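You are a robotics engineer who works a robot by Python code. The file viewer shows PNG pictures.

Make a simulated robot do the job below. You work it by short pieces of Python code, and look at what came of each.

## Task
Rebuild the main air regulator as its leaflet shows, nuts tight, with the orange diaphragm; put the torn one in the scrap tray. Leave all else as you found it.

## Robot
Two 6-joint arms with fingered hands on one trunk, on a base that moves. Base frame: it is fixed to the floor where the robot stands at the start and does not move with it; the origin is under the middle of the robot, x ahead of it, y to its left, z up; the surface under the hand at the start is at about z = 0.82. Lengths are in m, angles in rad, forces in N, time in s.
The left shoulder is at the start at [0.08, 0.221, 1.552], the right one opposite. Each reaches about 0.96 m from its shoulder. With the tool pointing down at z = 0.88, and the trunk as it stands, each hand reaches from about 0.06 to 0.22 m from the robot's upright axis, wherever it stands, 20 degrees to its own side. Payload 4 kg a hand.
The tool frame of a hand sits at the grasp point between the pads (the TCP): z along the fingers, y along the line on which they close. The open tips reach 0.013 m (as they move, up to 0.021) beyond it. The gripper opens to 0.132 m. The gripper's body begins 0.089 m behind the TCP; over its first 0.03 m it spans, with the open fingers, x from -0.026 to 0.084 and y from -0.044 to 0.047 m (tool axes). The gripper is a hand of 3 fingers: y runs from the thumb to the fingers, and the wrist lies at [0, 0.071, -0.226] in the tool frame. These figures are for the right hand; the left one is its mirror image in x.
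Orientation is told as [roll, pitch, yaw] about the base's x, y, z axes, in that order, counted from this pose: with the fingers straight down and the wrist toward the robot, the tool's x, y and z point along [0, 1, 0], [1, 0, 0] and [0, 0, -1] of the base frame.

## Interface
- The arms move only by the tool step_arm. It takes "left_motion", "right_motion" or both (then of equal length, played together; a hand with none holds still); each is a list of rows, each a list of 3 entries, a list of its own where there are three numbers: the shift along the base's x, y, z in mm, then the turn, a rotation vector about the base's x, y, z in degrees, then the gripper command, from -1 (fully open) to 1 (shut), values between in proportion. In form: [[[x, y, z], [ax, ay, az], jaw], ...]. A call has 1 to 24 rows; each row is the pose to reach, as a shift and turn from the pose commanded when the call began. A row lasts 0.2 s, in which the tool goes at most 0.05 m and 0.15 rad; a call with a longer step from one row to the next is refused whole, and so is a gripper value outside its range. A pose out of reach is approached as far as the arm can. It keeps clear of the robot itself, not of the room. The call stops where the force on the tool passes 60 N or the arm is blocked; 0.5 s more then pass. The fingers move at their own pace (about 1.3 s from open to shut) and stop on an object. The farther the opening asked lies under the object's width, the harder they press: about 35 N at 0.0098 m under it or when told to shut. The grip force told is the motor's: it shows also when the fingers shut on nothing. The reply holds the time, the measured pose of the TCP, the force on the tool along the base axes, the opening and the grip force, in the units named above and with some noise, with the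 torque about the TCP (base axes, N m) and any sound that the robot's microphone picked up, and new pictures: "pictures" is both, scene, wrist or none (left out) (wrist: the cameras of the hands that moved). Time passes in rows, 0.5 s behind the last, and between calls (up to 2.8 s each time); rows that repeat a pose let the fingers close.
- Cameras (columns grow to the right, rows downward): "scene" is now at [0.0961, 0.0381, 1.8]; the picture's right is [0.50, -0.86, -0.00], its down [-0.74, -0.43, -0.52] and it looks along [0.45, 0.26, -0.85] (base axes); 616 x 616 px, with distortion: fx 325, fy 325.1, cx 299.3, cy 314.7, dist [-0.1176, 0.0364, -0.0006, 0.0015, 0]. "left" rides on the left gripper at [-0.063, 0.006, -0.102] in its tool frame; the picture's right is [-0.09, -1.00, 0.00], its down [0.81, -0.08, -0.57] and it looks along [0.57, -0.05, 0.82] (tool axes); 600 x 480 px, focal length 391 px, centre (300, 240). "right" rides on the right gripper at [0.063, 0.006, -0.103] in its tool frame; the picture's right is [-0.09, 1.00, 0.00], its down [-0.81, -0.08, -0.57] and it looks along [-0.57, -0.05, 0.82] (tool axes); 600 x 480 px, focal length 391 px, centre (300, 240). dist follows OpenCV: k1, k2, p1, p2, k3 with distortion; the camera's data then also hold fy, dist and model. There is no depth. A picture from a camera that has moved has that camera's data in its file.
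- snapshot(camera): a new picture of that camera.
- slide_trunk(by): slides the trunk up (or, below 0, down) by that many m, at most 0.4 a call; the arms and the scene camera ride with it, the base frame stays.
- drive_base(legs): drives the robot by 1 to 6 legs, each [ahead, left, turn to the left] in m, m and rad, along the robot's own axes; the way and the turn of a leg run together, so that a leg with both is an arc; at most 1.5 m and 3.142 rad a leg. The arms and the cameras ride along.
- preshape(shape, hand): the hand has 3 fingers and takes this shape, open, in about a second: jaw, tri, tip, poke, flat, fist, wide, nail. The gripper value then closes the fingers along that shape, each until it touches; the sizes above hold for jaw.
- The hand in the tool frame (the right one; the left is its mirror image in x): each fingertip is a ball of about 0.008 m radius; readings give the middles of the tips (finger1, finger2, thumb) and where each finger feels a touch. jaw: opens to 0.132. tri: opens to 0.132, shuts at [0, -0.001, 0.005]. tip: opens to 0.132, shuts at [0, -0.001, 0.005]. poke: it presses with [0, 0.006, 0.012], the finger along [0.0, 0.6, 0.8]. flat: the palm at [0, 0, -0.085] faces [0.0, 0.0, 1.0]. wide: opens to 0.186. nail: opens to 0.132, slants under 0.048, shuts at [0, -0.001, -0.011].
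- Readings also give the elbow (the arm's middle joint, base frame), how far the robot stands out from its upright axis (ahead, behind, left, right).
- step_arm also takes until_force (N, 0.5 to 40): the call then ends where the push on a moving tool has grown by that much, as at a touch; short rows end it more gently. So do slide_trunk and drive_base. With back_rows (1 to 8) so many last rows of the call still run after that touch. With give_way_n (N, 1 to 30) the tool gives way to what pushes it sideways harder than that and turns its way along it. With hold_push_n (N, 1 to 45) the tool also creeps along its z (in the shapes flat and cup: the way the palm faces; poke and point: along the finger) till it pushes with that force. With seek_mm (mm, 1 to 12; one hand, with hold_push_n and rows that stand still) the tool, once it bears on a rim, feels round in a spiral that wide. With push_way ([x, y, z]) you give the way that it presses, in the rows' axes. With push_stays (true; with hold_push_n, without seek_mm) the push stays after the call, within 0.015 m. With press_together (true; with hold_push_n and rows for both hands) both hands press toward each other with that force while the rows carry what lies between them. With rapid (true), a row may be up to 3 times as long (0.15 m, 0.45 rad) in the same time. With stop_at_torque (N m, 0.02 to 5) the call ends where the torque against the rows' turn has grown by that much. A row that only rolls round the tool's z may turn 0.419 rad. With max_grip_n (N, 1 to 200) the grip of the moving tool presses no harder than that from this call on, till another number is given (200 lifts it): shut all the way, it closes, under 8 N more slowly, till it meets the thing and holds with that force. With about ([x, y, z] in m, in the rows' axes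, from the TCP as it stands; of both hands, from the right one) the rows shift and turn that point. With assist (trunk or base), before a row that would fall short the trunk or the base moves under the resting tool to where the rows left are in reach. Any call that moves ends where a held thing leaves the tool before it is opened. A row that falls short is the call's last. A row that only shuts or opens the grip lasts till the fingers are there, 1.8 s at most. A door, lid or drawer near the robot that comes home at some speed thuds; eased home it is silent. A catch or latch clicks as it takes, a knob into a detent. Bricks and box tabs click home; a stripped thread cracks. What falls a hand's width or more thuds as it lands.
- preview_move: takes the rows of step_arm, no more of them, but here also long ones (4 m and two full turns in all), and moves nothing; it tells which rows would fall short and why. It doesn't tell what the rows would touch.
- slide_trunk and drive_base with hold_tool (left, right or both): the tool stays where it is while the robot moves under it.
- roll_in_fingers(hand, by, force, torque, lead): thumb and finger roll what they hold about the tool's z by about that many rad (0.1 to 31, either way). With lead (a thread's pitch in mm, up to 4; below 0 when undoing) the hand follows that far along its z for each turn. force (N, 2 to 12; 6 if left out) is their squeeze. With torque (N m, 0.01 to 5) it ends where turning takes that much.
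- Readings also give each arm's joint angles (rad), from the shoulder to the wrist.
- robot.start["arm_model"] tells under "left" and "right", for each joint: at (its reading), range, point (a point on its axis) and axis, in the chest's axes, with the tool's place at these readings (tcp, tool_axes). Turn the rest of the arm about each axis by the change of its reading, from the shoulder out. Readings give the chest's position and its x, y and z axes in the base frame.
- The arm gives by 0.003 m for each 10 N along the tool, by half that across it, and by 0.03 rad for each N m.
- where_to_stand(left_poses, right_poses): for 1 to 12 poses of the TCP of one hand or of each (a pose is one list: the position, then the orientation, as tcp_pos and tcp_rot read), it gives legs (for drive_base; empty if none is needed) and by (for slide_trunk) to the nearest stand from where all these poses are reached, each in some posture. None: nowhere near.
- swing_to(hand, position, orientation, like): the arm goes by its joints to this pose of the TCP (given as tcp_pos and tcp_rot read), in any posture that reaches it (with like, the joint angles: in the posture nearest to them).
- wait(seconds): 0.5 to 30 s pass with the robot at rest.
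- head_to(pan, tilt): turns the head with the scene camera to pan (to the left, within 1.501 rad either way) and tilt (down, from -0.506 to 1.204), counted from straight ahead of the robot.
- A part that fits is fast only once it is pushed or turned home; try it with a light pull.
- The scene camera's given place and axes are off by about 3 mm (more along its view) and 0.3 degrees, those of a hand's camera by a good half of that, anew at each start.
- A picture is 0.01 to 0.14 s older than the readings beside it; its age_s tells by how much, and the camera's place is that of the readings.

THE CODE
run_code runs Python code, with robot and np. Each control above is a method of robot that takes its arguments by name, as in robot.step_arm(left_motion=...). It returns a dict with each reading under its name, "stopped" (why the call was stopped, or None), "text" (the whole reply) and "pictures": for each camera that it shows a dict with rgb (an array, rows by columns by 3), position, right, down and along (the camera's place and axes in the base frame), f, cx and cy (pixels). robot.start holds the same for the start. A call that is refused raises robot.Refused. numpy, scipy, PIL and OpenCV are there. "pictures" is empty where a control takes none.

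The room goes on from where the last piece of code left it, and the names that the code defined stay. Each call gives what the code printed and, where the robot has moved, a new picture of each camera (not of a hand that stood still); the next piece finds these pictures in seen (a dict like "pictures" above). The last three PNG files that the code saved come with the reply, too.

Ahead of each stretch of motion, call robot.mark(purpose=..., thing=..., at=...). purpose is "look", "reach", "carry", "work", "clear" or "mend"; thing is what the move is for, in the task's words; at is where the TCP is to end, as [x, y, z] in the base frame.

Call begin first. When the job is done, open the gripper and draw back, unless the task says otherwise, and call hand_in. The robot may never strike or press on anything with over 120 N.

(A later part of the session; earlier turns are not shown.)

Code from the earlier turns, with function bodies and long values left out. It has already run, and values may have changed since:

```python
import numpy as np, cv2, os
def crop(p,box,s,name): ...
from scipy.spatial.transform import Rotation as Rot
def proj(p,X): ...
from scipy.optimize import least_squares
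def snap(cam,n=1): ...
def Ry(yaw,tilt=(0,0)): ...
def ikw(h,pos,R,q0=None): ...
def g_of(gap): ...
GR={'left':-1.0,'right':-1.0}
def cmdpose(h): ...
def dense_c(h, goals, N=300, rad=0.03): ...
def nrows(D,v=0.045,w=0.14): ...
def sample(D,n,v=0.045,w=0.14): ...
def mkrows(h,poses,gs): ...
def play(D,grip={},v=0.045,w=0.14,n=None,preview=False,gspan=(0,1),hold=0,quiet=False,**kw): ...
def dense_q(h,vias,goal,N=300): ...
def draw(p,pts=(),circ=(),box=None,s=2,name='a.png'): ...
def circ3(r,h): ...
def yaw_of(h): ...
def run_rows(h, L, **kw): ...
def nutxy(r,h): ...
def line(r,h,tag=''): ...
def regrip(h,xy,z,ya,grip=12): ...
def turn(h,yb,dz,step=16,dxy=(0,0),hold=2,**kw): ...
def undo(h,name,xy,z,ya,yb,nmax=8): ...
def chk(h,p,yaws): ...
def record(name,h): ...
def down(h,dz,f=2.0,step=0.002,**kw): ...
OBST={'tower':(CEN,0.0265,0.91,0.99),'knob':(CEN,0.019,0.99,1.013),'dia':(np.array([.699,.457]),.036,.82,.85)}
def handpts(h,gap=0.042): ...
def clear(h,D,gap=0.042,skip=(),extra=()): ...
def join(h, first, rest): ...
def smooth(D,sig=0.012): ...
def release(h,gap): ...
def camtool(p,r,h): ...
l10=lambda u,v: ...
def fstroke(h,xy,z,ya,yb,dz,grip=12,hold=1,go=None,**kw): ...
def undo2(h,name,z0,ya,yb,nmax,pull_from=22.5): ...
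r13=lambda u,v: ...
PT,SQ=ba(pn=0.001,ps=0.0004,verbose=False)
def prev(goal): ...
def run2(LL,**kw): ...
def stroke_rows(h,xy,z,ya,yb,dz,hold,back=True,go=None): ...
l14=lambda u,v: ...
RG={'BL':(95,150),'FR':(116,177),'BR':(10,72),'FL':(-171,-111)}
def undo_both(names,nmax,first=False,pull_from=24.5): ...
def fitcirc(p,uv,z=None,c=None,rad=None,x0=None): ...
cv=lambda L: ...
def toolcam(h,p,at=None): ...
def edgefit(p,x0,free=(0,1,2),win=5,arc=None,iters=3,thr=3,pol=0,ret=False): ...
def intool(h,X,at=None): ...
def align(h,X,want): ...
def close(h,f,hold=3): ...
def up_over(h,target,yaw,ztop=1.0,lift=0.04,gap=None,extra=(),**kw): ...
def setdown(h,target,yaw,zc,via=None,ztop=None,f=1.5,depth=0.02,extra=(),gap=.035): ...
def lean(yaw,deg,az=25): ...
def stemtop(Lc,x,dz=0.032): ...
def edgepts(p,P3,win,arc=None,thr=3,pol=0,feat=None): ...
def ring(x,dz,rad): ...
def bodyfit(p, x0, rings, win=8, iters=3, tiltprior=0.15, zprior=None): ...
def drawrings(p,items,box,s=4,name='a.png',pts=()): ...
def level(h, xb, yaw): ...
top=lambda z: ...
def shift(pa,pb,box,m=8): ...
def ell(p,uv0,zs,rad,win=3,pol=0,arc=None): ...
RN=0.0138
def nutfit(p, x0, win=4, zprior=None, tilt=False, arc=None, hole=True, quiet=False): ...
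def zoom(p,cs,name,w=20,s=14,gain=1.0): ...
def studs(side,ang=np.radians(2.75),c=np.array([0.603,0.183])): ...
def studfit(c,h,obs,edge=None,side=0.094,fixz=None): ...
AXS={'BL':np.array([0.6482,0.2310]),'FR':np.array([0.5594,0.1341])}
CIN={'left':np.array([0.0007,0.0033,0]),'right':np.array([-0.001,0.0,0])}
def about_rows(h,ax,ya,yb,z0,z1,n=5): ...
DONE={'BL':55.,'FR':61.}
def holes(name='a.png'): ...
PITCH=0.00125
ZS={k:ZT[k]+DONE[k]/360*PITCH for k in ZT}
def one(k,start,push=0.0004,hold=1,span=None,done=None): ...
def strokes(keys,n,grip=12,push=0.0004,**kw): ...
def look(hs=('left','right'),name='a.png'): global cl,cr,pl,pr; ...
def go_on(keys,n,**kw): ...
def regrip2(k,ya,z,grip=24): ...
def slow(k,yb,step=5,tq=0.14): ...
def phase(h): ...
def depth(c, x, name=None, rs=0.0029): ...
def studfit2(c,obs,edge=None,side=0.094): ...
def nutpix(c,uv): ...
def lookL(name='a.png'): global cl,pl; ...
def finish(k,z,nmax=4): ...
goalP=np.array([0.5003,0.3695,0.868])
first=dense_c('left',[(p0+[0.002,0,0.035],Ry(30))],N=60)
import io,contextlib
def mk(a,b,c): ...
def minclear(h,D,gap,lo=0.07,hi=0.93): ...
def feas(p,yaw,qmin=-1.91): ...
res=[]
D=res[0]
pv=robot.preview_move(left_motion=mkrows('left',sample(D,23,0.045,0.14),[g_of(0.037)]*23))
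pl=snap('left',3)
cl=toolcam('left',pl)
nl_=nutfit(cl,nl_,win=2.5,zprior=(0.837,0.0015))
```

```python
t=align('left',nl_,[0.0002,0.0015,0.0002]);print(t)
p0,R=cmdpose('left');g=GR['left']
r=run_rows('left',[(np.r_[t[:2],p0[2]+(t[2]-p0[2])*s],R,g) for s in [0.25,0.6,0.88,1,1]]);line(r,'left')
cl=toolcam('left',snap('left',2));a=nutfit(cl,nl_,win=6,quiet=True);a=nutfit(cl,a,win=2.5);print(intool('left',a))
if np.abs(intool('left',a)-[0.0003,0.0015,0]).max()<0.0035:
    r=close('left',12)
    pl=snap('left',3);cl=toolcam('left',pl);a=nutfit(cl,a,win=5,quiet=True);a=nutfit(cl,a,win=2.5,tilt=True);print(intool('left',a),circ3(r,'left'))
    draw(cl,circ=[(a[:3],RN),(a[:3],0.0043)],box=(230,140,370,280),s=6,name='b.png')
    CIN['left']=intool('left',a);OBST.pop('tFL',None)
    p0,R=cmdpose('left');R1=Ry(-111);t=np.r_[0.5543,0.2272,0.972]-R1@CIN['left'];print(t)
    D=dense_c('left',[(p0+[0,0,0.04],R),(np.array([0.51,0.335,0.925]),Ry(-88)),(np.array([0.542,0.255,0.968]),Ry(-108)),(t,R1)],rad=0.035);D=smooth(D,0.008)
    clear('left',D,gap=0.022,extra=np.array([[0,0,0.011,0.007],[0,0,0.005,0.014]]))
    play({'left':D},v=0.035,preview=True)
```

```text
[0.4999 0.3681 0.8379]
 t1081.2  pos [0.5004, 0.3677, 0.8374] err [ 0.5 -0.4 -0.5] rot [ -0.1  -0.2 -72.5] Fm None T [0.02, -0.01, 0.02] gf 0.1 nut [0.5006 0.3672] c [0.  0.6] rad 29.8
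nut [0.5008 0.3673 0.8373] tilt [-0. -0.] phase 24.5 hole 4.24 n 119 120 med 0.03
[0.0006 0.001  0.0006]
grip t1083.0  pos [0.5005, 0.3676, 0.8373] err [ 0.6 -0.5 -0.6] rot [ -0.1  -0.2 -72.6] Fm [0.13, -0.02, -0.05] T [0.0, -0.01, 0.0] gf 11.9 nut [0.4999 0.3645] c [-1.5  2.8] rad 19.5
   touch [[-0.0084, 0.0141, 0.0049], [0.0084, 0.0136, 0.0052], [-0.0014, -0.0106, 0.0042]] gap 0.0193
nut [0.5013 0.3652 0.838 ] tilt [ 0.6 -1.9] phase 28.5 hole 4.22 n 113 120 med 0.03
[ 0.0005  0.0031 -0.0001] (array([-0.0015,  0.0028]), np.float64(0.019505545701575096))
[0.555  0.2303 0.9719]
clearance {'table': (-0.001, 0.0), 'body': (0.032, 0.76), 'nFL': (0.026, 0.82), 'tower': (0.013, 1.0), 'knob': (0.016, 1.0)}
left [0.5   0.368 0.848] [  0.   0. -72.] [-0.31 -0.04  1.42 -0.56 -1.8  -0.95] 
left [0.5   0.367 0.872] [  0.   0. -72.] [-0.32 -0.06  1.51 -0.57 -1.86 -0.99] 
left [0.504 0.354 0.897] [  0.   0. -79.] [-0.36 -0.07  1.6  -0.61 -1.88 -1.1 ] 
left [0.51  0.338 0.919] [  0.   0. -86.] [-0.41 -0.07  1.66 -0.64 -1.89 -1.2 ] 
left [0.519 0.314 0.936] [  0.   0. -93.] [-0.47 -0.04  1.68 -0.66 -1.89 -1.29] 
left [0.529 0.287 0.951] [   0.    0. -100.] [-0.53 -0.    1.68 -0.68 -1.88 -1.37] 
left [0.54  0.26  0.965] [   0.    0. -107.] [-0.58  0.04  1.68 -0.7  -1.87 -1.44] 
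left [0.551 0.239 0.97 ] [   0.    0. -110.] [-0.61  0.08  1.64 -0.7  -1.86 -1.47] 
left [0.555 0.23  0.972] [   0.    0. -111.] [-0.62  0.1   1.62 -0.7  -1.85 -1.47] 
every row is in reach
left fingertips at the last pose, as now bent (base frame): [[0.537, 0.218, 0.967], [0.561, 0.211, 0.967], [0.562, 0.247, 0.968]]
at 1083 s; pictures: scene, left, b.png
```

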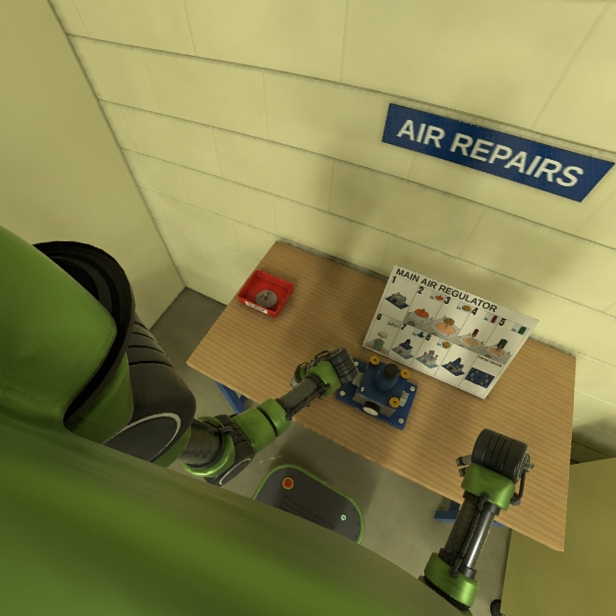

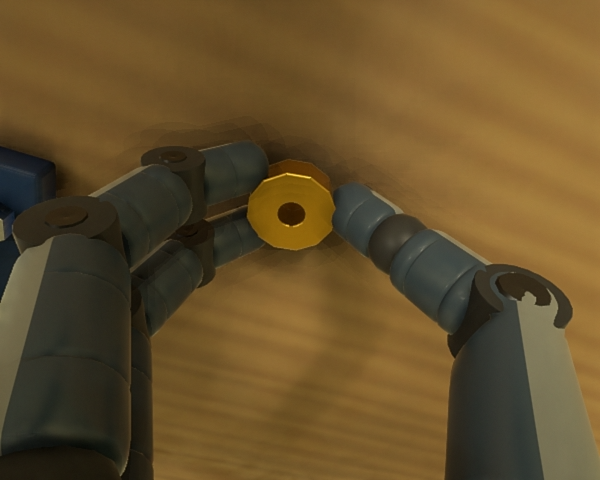

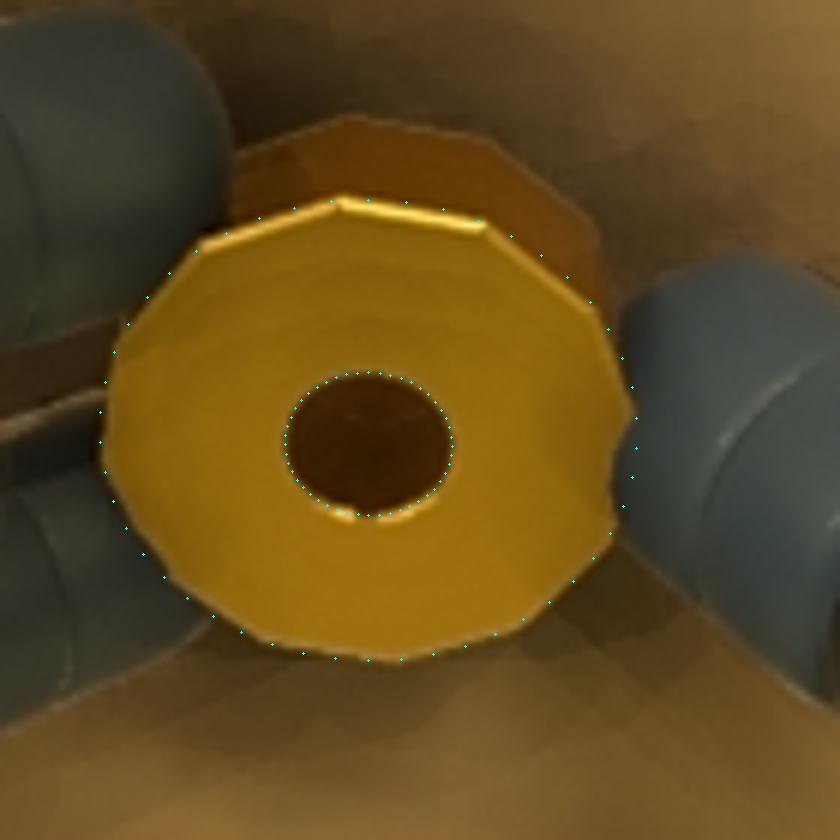

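```python
robot.mark(purpose='carry',thing='nuts',at=[0.5543,0.2272,0.935])
r=play({'left':D},v=0.035,hold=1)
pl=snap('left',4);cl=toolcam('left',pl)
a=nutfit(cl,cmdpose('left')[0]+cmdpose('left')[1]@CIN['left'],win=3,tilt=True);print(intool('left',a),circ3(r,'left'))
draw(cl,circ=[(np.r_[0.5543,0.2272,0.9255],0.0029),(np.r_[0.5543,0.2272,0.912],0.0048),(a[:3],RN)],box=(220,90,380,270),s=5,name='a.png')
zoom(pl,[(294,146)],'b.png')
print({k:proj(cl,PT[k]) for k in ['BL','FR','BR']})
```

```text
t 1086.0 stopped None chest z 1.5513 left_touch: [[-0.0078, 0.0139, 0.0046], [0.0086, 0.013, 0.0058], [-0.0016, -0.0109, 0.0041]] left joints allow a turn about the tool's z of: [1.396, -0.175]
  left pos [0.557, 0.234, 0.9702] rot [   0.    -0.1 -111.6] F [-0.3, -0.4, -0.5] T [-0.03, 0.03, 0.01] gap 0.0192 gf 11.6 
    tips [[-0.0125, 0.0189, 0.0057], [0.0116, 0.0173, 0.0045], [0.0004, -0.0166, 0.0036]] q [-0.625, 0.096, 0.0, 1.63, -0.703, -1.848, -1.48]
nut [0.5543 0.2272 0.9721] tilt [-0.2 -2.3] phase 19.7 hole 4.27 n 113 120 med 0.03
[ 0.0005  0.0031 -0.0002] (array([-0.0015,  0.0028]), np.float64(0.019505545701575096))
{'BL': array([349.8081, 316.0568]), 'FR': array([ 90.908 , 222.4411]), 'BR': array([190.9201, 353.0725])}
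at 1086 s; pictures: scene, left, a.png, b.png
```

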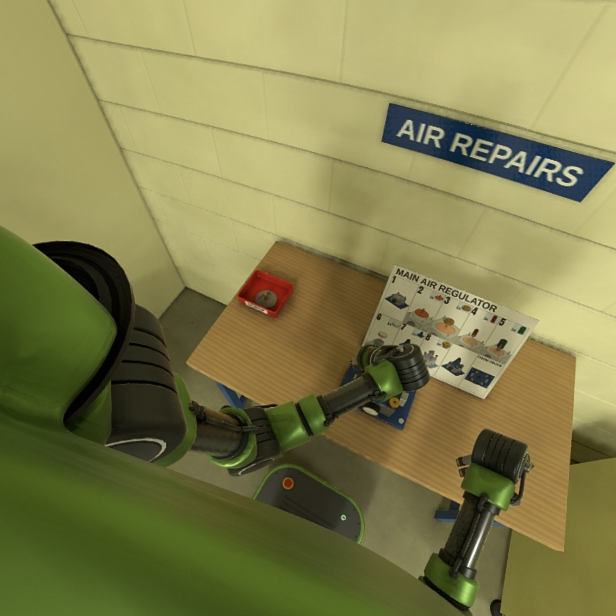

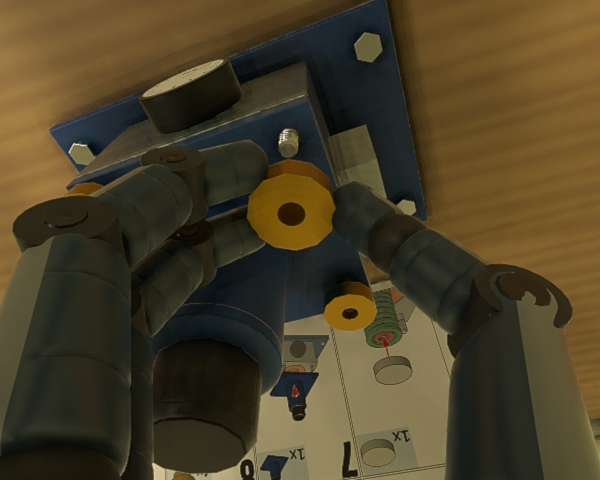

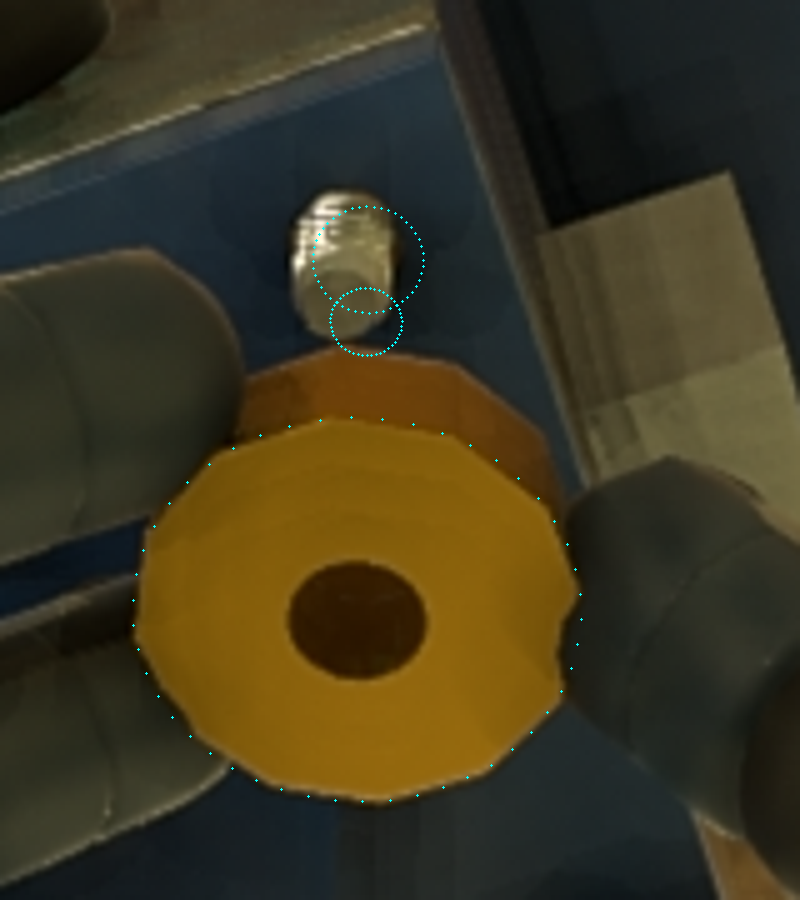

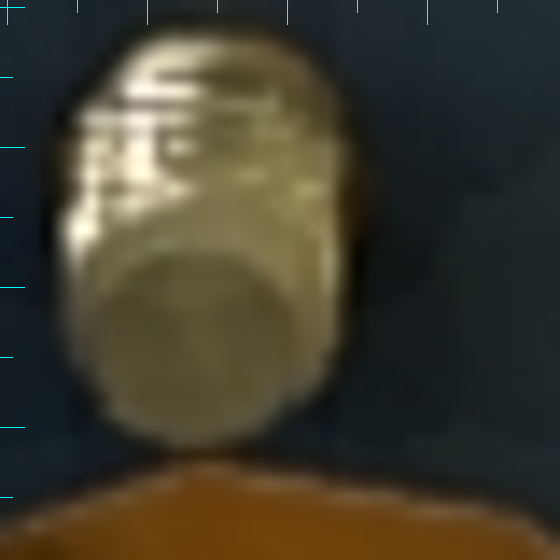

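```python
uBL=nutpix(cl,(349.5,313));print(uBL)
S=studfit2(cl,dict(FL=((287.6,150.3),0),BL=(uBL,0.004)),('FL',(288.6,127.9)))
print('stud in tool',intool('left',S['FL']))
bot=a[:3]-0.018*ring(np.r_[a[:3],0.6*a[3:5]],0,1)[1];print('nut bottom in tool',intool('left',bot))
d=(S['FL']-bot)[:2];print(d)
p0,R=cmdpose('left');xy=p0[:2]+d;ztouch=S['FL'][2]+(p0[2]-bot[2]);print('touch at',ztouch)
r=run_rows('left',[(np.r_[xy,z],R,1.0) for z in [0.966,0.958,ztouch+0.006,ztouch+0.004,ztouch+0.004]]);line(r,'left')
pl=snap('left',4);cl=toolcam('left',pl)
a=nutfit(cl,cmdpose('left')[0]+cmdpose('left')[1]@CIN['left'],win=3,tilt=True);print(intool('left',a))
u=proj(cl,S['BL']+[0,0,0.004]);print(u)
zoom(pl,[(292,160),(int(u[0]),int(u[1]))],'b.png',gain=1.4)
```

```text
[349.7184 313.0549]
shift [-0.0014 -0.0013  0.0004] ang 3.44 res [ 0.2 -0.5 -0.3  0.2 -0.   0.5  0.8]
stud in tool [-0.0013  0.0053  0.046 ]
nut bottom in tool [0.0004 0.0027 0.0177]
[-0.0025 -0.0018]
touch at 0.9436178666707659
 t1087.1  pos [0.553, 0.2304, 0.9464] err [ 0.5  1.9 -1.2] rot [   0.    -0.1 -111.6] Fm None T [0.0, 0.0, 0.0] gf 11.7 nut [0.5506 0.2283] c [-1.5  2.8] rad 19.5
nut [0.5519 0.2254 0.9478] tilt [-0.4 -2.1] phase 20.0 hole 4.27 n 113 120 med 0.04
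[ 0.0005  0.0031 -0.0002]
[359.5519 353.0918]
at 1087 s; pictures: scene, left, b.png
```

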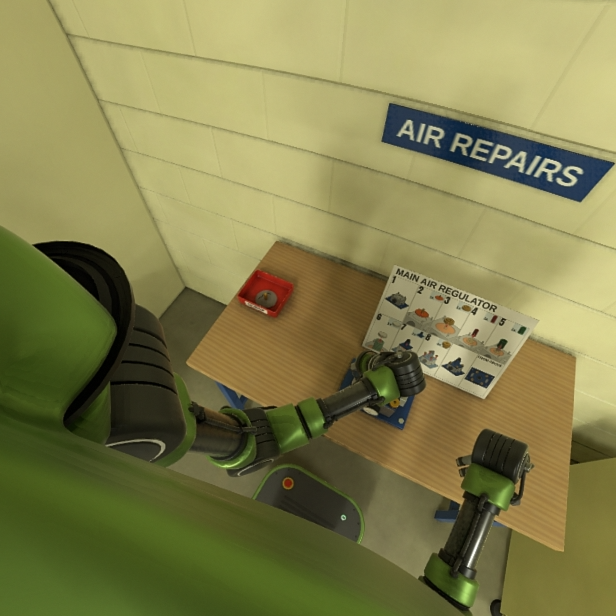

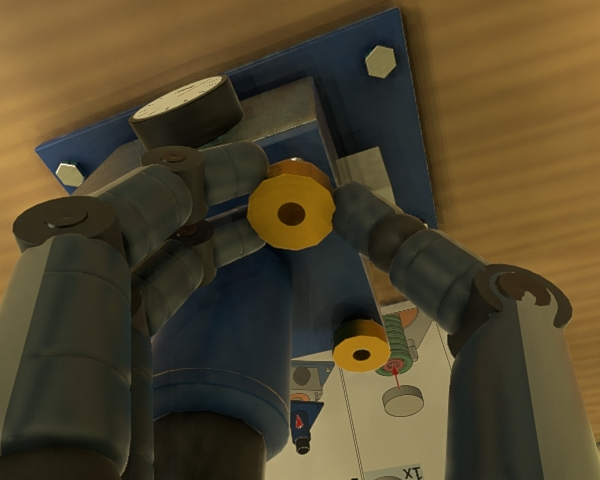

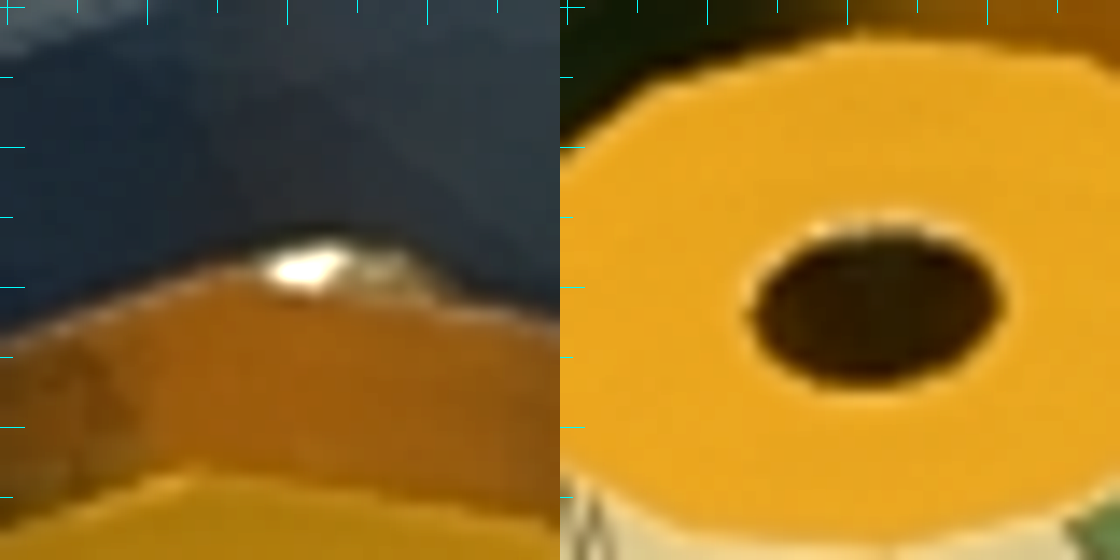

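```python
def studfit3(c,obs,edge,ang):
    def f(y):
        S=studs(0.094,np.radians(ang));res=[]
        for k,(uv,dz) in obs.items(): res+=list(proj(c,S[k]+y[:3]+[0,0,dz])-uv)
        k,uv=edge;Q=proj(c,ring(np.r_[S[k]+y[:3],0,0],-0.0133,0.004)[0]);res+=[0.5*(Q[:,0].mean()-uv[0]),0.7*(Q[:,1].min()-uv[1])]
        return np.array(res)
    s=least_squares(f,[0,0,0],x_scale=1e-3);S=studs(0.094,np.radians(ang));print('shift',s.x,'res',s.fun.round(1));return {k:v+s.x for k,v in S.items()}
uBL=nutpix(cl,(361.1,354.4));print(uBL)
S=studfit3(cl,dict(BL=(uBL,0.004)),('FL',(295.4,156.7)),3.55)
print('stud in tool',intool('left',S['FL']))
bot=a[:3]-0.018*ring(np.r_[a[:3],0.6*a[3:5]],0,1)[1];print('nut bottom in tool',intool('left',bot))
d=(S['FL']-bot)[:2];print(d)
p0,R=cmdpose('left');xy=p0[:2]+d;ztouch=S['FL'][2]+(p0[2]-bot[2]);print('touch at',ztouch)
assert np.abs(d).max()<0.0025
zs=list(np.linspace(p0[2]-0.001,ztouch-0.008,9));L=[(np.r_[xy,z],R,1.0) for z in zs]
r=run_rows('left',L+[L[-1]]*2,until_force=3.2);line(r,'left');print(r['left_contact_force'])
pl=snap('left',4);cl=toolcam('left',pl)
a=nutfit(cl,cmdpose('left')[0]+cmdpose('left')[1]@CIN['left'],win=3,tilt=True);print(intool('left',a))
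crop(np.clip(pl['rgb']*1.5,0,255).astype(np.uint8),(230,145,350,270),7,'a.png')
```

```text
[361.1285 354.5247]
shift [-0.0011 -0.0007  0.0012] res [ 0.1 -0.  -0.2  0.1]
stud in tool [0.0004 0.0022 0.0209]
nut bottom in tool [0.0005 0.0027 0.0178]
[0.0001 0.0005]
touch at 0.9444823674854494
 t1089.9 stopped in row 11 (left hand): the force on the tool changed by as much as was asked; the commanded pose now lies on the row's line, as far along as the tool got pos [0.5544, 0.2297, 0.9352] err [0. 0. 0.] rot [   0.    -0.1 -111.6] Fm [2.64, -0.2, -1.07] T [-0.06, -0.05, -0.02] gf 11.8 nut [0.5529 0.2276] c [-0.6  2.5] rad 19.2
[2.2, -0.4, -1.5]
nut [0.5542 0.227  0.9352] tilt [-0.2 -0.3] phase 20.3 hole 4.27 n 111 120 med 0.03
[ 0.0008  0.0026 -0.    ]
at 1090 s; pictures: scene, left, a.png
```

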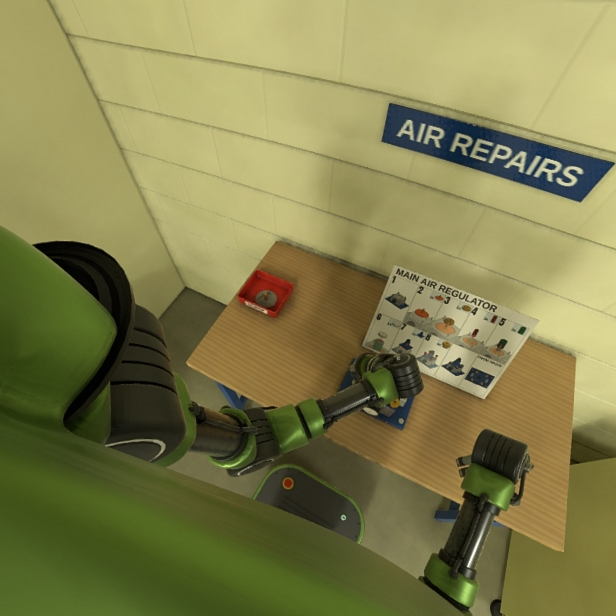

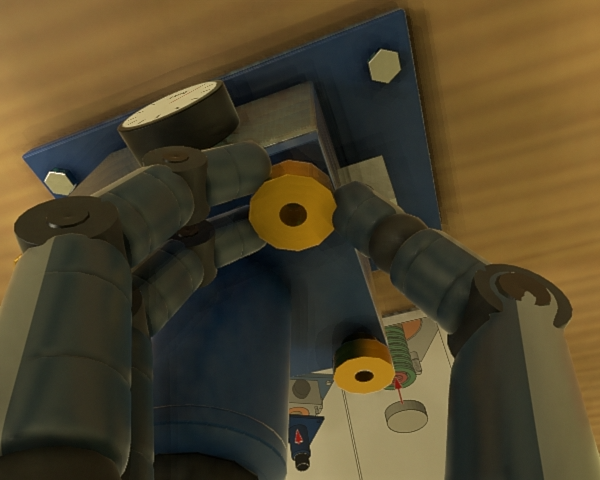

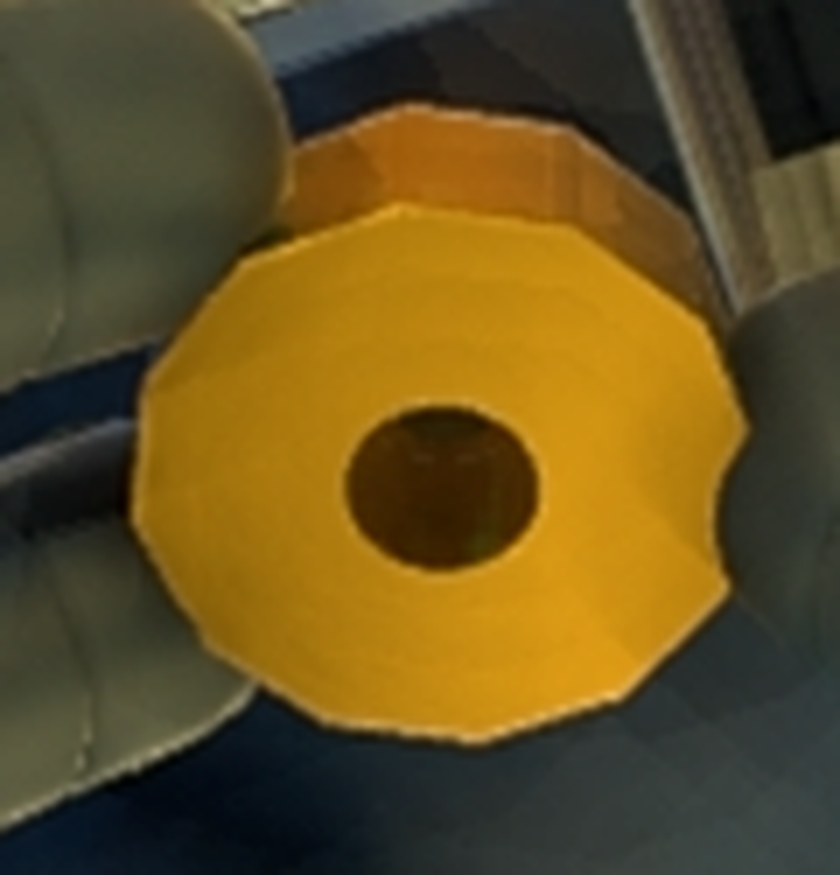

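```python
robot.mark(purpose='work',thing='nuts',at=[0.5543,0.2272,0.930])
F=np.array(r['left_mean force']);AXS['FL']=a[:2]+F[:2]*0.0002;CIN['left']=intool('left',a)*[1,1,0];p0,R=cmdpose('left');z=p0[2]-0.0012
y0=yaw_of('left');p1=np.r_[AXS['FL'],z]-R@CIN['left']
r=run_rows('left',[(p1,R,1.0)]*3);line(r,'left','press')
L=about_rows('left',AXS['FL'],y0,-171,z,z-0.0004)
r=run_rows('left',L+[L[-1]]*3,stop_at_torque=0.2);line(r,'left','turn')
DONE['FL']=60.;ZS['FL']=0.9343+60/360*PITCH
if not r['stopped']:
    r=strokes(['FL'],4,push=0.0004,stop_at_torque=0.15)
x=lookL()
```

```text
press t1090.6  pos [0.5544, 0.2297, 0.935] err [-0.5  0.   1. ] rot [   0.    -0.1 -111.6] Fm [1.53, 0.53, 0.12] T [-0.07, -0.02, 0.0] gf 12.3 nut [0.5525 0.2276] c [-1.   2.7] rad 19.3
turn t1092.5  pos [0.5554, 0.2286, 0.9344] err [-1.8  0.4  0.8] rot [   0.2    0.1 -170.9] Fm [-1.41, -0.89, 1.38] T [-0.01, 0.06, 0.03] gf 11.7 nut [0.5526 0.2292] c [-1.   2.7] rad 19.3
FL 180 t1101.7  pos [0.5524, 0.2279, 0.9345] err [-2.4  0.9  1. ] rot [   0.2   -0.1 -171. ] Fm None T [0.02, 0.05, 0.04] gf 12.2 nut [0.5532 0.227 ] c [ 1.  -0.7] rad 20.6
      F [-2.6, -0.6, -0.4]
FL 300 t1110.5  pos [0.5546, 0.2288, 0.933] err [-0.2  1.8 -0.1] rot [   0.1    0.1 -171.1] Fm None T [-0.02, 0.05, 0.07] gf 11.9 nut [0.5541 0.2296] c [-0.9  0.4] rad 19.7
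      F [-0.4, -1.7, 0.0]
nut [0.5539 0.226  0.9336] tilt [-0. -0.] phase 10.5 hole 4.29 n 110 120 med 0.04
  in tool [ 0.0008  0.001  -0.0005] depth [6.6  1.86]
at 1111 s; pictures: scene, left, a.png
```

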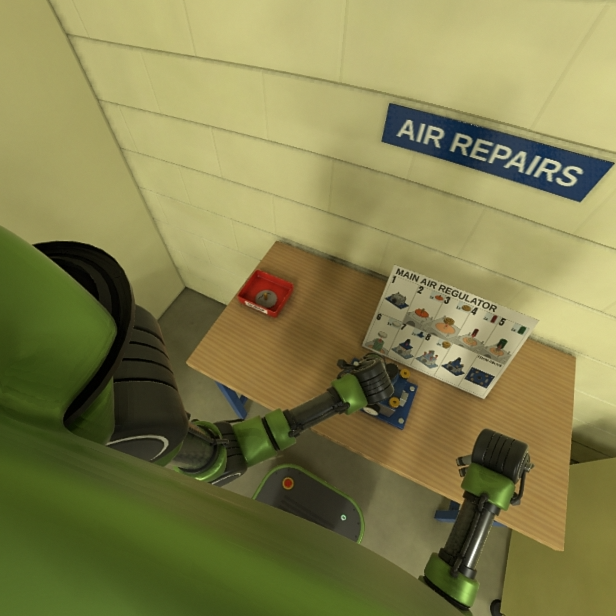

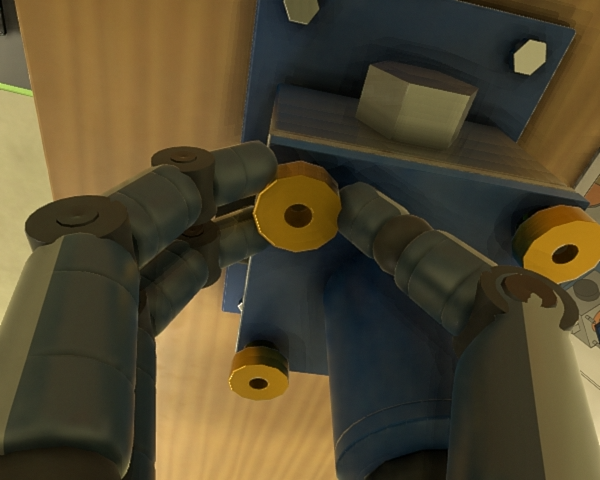

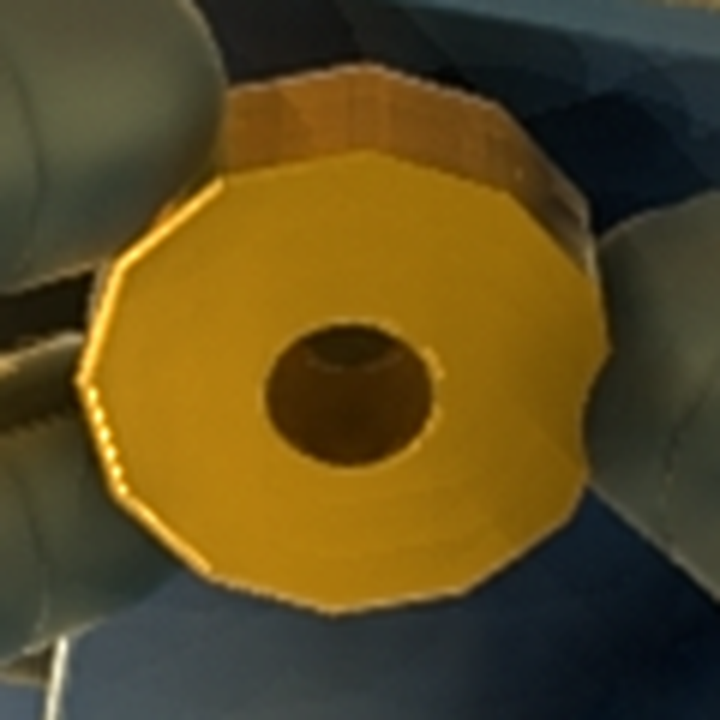

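```python
AXS['FL']=np.array([0.5545,0.2267]);ZS['FL']-=0.0003
r=go_on(['FL'],12)
x=lookL('a.png')
if not r['stopped']:
    r=go_on(['FL'],8)
    x=lookL('b.png')
```

```text
FL 420 t1119.8  pos [0.5533, 0.2281, 0.9328] err [-1.2  1.4  0. ] rot [   0.2    0.2 -171.2] Fm None T [-0.01, 0.08, 0.05] gf 12.1 nut [0.5545 0.2279] c [ 0.4 -1.1] rad 19.6
      F [-3.7, 2.3, -0.3]
FL 540 t1129.2  pos [0.5537, 0.2277, 0.9329] err [-0.8  1.   0.6] rot [   0.1    0.2 -171.1] Fm None T [0.01, 0.07, 0.04] gf 12.0 nut [0.5542 0.2291] c [-1.3 -0.7] rad 19.9
      F [-1.7, 0.0, 0.1]
FL 660 t1138.2  pos [0.5538, 0.2267, 0.9323] err [-0.7  0.   0.4] rot [   0.     0.  -171.1] Fm None T [0.02, 0.06, 0.01] gf 11.9 nut [0.5542 0.226 ] c [ 0.7 -0.3] rad 19.3
      F [-0.2, -1.6, 0.1]
FL 780 t1146.8  pos [0.5541, 0.2272, 0.932] err [-0.4  0.5  0.5] rot [   0.1    0.1 -171. ] Fm None T [-0.02, -0.01, 0.01] gf 12.0 nut [0.5524 0.2278] c [-0.9  1.6] rad 18.9
      F [2.7, -0.2, 0.4]
FL 900 t1155.9  pos [0.5515, 0.2272, 0.9305] err [-3.   0.5 -0.6] rot [   0.1    0.1 -170.9] Fm None T [0.02, 0.1, 0.04] gf 12.2 nut [0.5526 0.2273] c [ 0.1 -1.1] rad 19.5
      F [-1.2, -1.7, 0.6]
FL 1020 t1165.0  pos [0.5524, 0.2263, 0.9309] err [-2.1 -0.4  0.2] rot [  -0.1    0.2 -170.8] Fm None T [-0.04, 0.04, 0.03] gf 11.9 nut [0.5528 0.2281] c [-1.7 -0.6] rad 18.4
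      F [-1.8, -3.9, 0.3]
nut [0.5552 0.2277 0.9313] tilt [-0.1  0. ] phase 1.0 hole 4.3 n 109 120 med 0.04
  in tool [-0.0008 -0.0009 -0.0006] depth [5.65 4.98]
FL 1140 t1173.6  pos [0.5524, 0.2284, 0.9301] err [-2.1  1.7 -0.1] rot [  -0.1   -0.1 -170.9] Fm None T [-0.01, 0.06, 0.04] gf 11.7 nut [0.5523 0.2281] c [0.3 0.1] rad 19.0
      F [-2.7, 0.5, 0.1]
FL 1260 t1182.6  pos [0.5544, 0.2268, 0.9292] err [-0.1  0.1 -0.6] rot [   0.1   -0.1 -170.7] Fm None T [-0.01, 0.02, 0.04] gf 11.6 nut [0.5543 0.2268] c [0.  0.1] rad 19.9
      F [2.1, -0.1, -0.5]
FL 1380 t1191.7  pos [0.5541, 0.2265, 0.929] err [-0.4 -0.2 -0.4] rot [   0.3    0.1 -171.1] Fm None T [0.0, 0.03, 0.02] gf 12.0 nut [0.5539 0.2287] c [-2.2 -0.1] rad 19.7
      F [-0.9, -1.0, -0.3]
FL 1500 t1201.0  pos [0.5541, 0.227, 0.929] err [-0.4  0.3  0. ] rot [  -0.1    0.2 -171.2] Fm None T [0.0, 0.02, 0.02] gf 12.4 nut [0.5539 0.2262] c [0.8 0.4] rad 20.2
      F [-2.9, 1.3, 0.3]
nut [0.5542 0.2266 0.9296] tilt [-0.  0.] phase 9.4 hole 4.29 n 108 120 med 0.04
  in tool [ 0.0001  0.0003 -0.0006] depth [4.   6.95]
at 1201 s; pictures: scene, left, a.png, b.png
```

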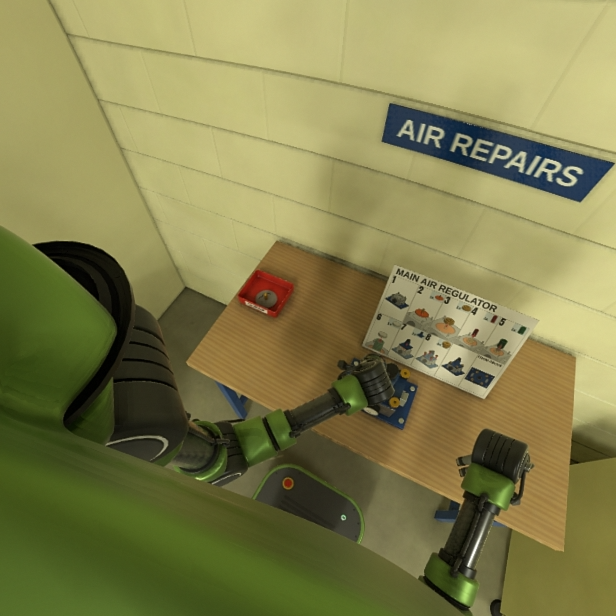

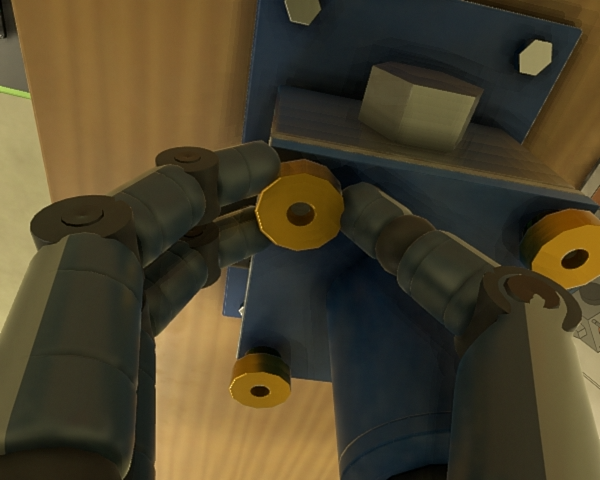

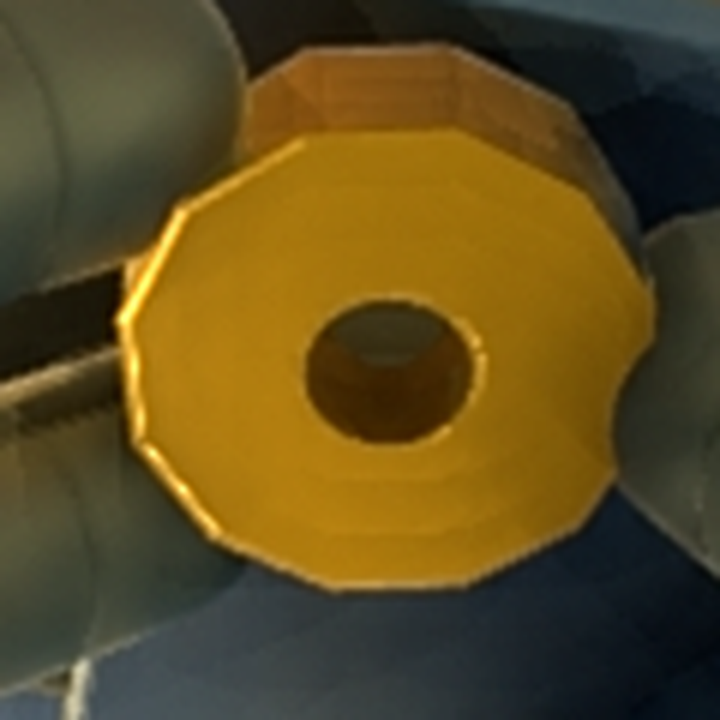

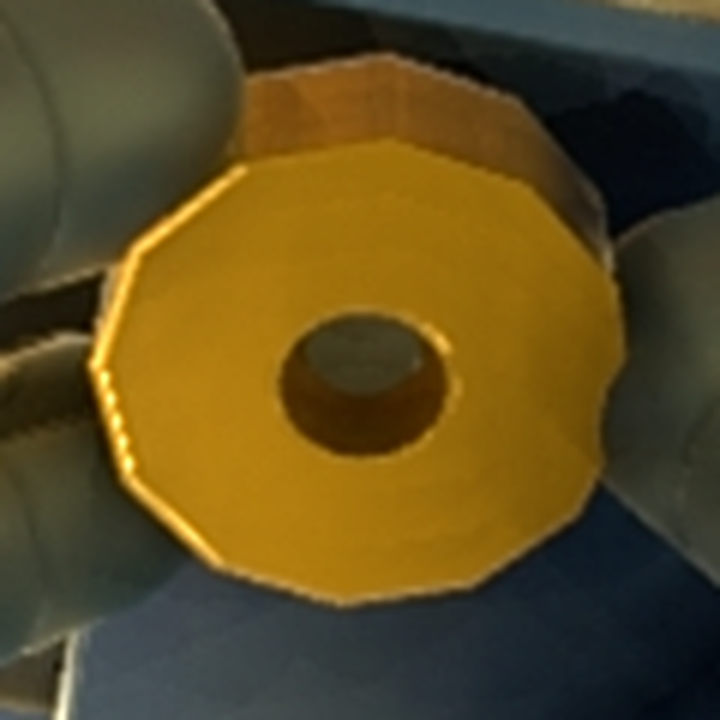

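```python
k='FL';h='left';lo,hi=RG[k];AXS['FL']=np.array([0.5543,0.2268])
for i in range(3):
    regrip2(k,hi,0.9289,grip=30);x0=phase(h)
    r=slow(k,lo,step=3,tq=0.40);x1=phase(h);T=r[h+'_torque'][2]
    print('   hand turned',round((hi-yaw_of(h))%360,1),'torque',T,'in tool',intool(h,x1),[l for l in r['text'].split('\n') if 'sound' in l or 'heard' in l or 'crack' in l])
    if r['stopped'] or T>0.25: break
x=lookL('b.png')
```

```text
grip t1204.8  pos [0.5531, 0.2279, 0.9282] err [-1.2  1.1 -0.7] rot [   0.2    0.  -111.1] Fm [0.66, 0.68, 0.03] T [-0.07, 0.02, -0.02] gf 30.1 nut [0.5517 0.2276] c [-1.2  0.7] rad 18.7
nut [0.5543 0.2258 0.9308] tilt [-0. -0.] phase 10.7 hole 4.28 n 110 120 med 0.04
slow t1209.4  pos [0.5541, 0.2269, 0.9292] err [-0.2  0.1  0.5] rot [   0.1   -0.2 -171. ] Fm None T [-0.01, 0.01, 0.04] gf 29.8 nut [0.5532 0.228 ] c [-1.2  0.7] rad 18.7
nut [0.5535 0.2263 0.9303] tilt [-0. -0.] phase 11.5 hole 4.29 n 108 120 med 0.04
   hand turned 60.0 torque 0.04 in tool [ 0.0003  0.0008 -0.0016] []
grip t1215.1  pos [0.5535, 0.2277, 0.9288] err [-0.8  0.9 -0.1] rot [  -0.1    0.  -111.2] Fm [-0.1, 0.02, 0.17] T [-0.03, 0.01, 0.01] gf 23.5 nut [0.5528 0.2279] c [-0.7  0.1] rad 19.6
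nut [0.5544 0.2266 0.9296] tilt [ 0. -0.] phase 13.5 hole 4.28 n 110 120 med 0.04
slow t1221.1  pos [0.5534, 0.2264, 0.929] err [-0.9 -0.4  0.3] rot [   0.1   -0.3 -170.5] Fm None T [0.05, 0.08, 0.11] gf 30.1 nut [0.5533 0.2283] c [-1.9 -0.2] rad 19.1
nut [0.5541 0.2269 0.9294] tilt [-0. -0.] phase 24.6 hole 4.31 n 100 120 med 0.03
   hand turned 60.0 torque 0.11 in tool [-0.0002  0.0002 -0.0007] []
grip t1225.7  pos [0.5525, 0.2264, 0.9301] err [-1.8 -0.4  1.2] rot [   0.1   -0.2 -110.8] Fm [0.14, 0.04, 0.04] T [-0.03, 0.01, -0.07] gf 22.4 nut [0.5512 0.2278] c [-1.8 -0.9] rad 19.7
nut [0.5544 0.2269 0.9294] tilt [-0. -0.] phase 25.4 hole 4.28 n 109 120 med 0.04
slow t1231.9 stopped in row 18 (left hand): the torque grew by the amount asked; the commanded pose is now the measured one pos [0.5543, 0.225, 0.9291] err [0. 0. 0.] rot [  -0.1   -0.2 -159.3] Fm None T [0.01, 0.01, 0.3] gf 30.7 nut [0.5536 0.2278] c [-2.9 -0.3] rad 18.7
nut [0.5539 0.2268 0.9296] tilt [-0. -0.] phase 4.5 hole 4.3 n 98 120 med 0.04
   hand turned 48.3 torque 0.3 in tool [-0.0018 -0.0003 -0.0005] []
nut [0.5539 0.2268 0.9296] tilt [-0. -0.] phase 4.4 hole 4.3 n 100 120 med 0.03
  in tool [-0.0018 -0.0003 -0.0005] depth [3.7  7.93]
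at 1232 s; pictures: scene, left, b.png
```

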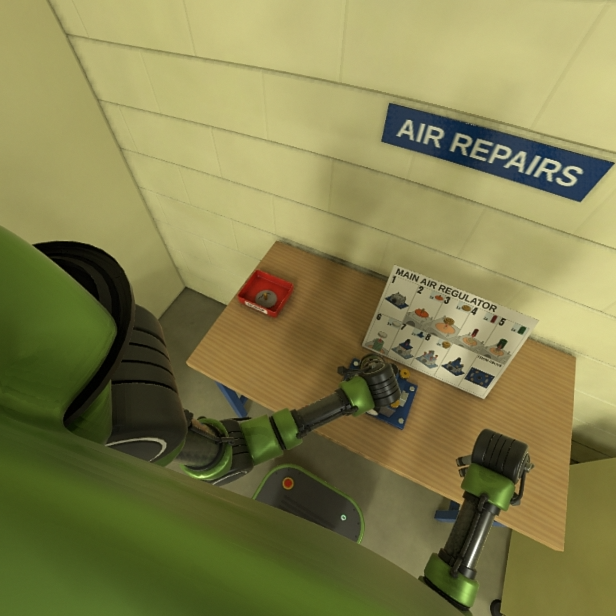

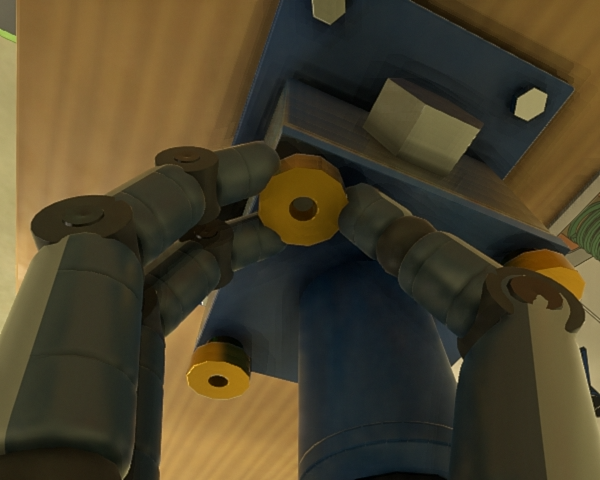

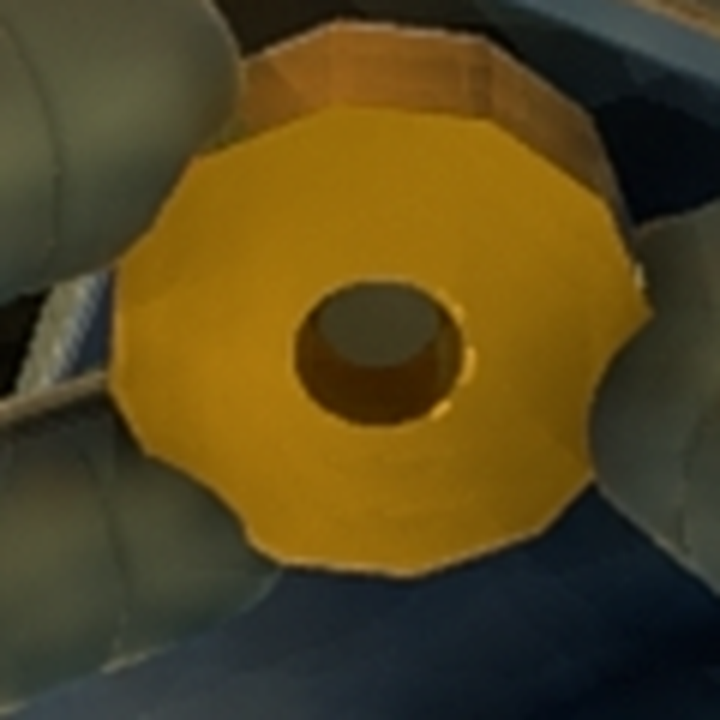

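```python
AXS['FL']=np.array([0.5541,0.2262])
regrip2('FL',-135,0.9287,grip=32);x0=phase('left');print(intool('left',x0))
p0,R=cmdpose('left');n=11
L=[(p0,Rot.from_rotvec([0,0,np.radians(-22*(i+1)/n)]).as_matrix()@R,1.0) for i in range(n)]
r=run_rows('left',L+[L[-1]],stop_at_torque=0.46);line(r,'left','tight');print(r['left_contact_force'],[l for l in r['text'].split('\n') if 'sound' in l or 'heard' in l or 'crack' in l])
x=lookL('b.png')
```

```text
grip t1235.5  pos [0.554, 0.2263, 0.9276] err [-0.1  0.1 -1.1] rot [   0.2    0.2 -135.7] Fm [0.88, 0.49, 0.07] T [-0.06, 0.06, -0.15] gf 32.3 nut [0.5527 0.2274] c [-1.8  0.2] rad 19.1
nut [0.5537 0.226  0.9305] tilt [ 0. -0.] phase 5.5 hole 4.29 n 113 120 med 0.04
[-0.0002  0.0004 -0.0018]
tight t1239.4  pos [0.5538, 0.2257, 0.9279] err [-0.3 -0.5 -0.8] rot [   0.1   -0.1 -156.8] Fm None T [0.01, 0.02, 0.36] gf 31.8 nut [0.5523 0.2275] c [-2.3  0.7] rad 18.4
[3.1, -4.1, -0.4] []
nut [0.5529 0.227  0.9308] tilt [-0. -0.] phase 4.0 hole 4.29 n 111 120 med 0.04
  in tool [-0.0012  0.0008 -0.0021] depth [3.65 7.37]
at 1239 s; pictures: scene, b.png
```

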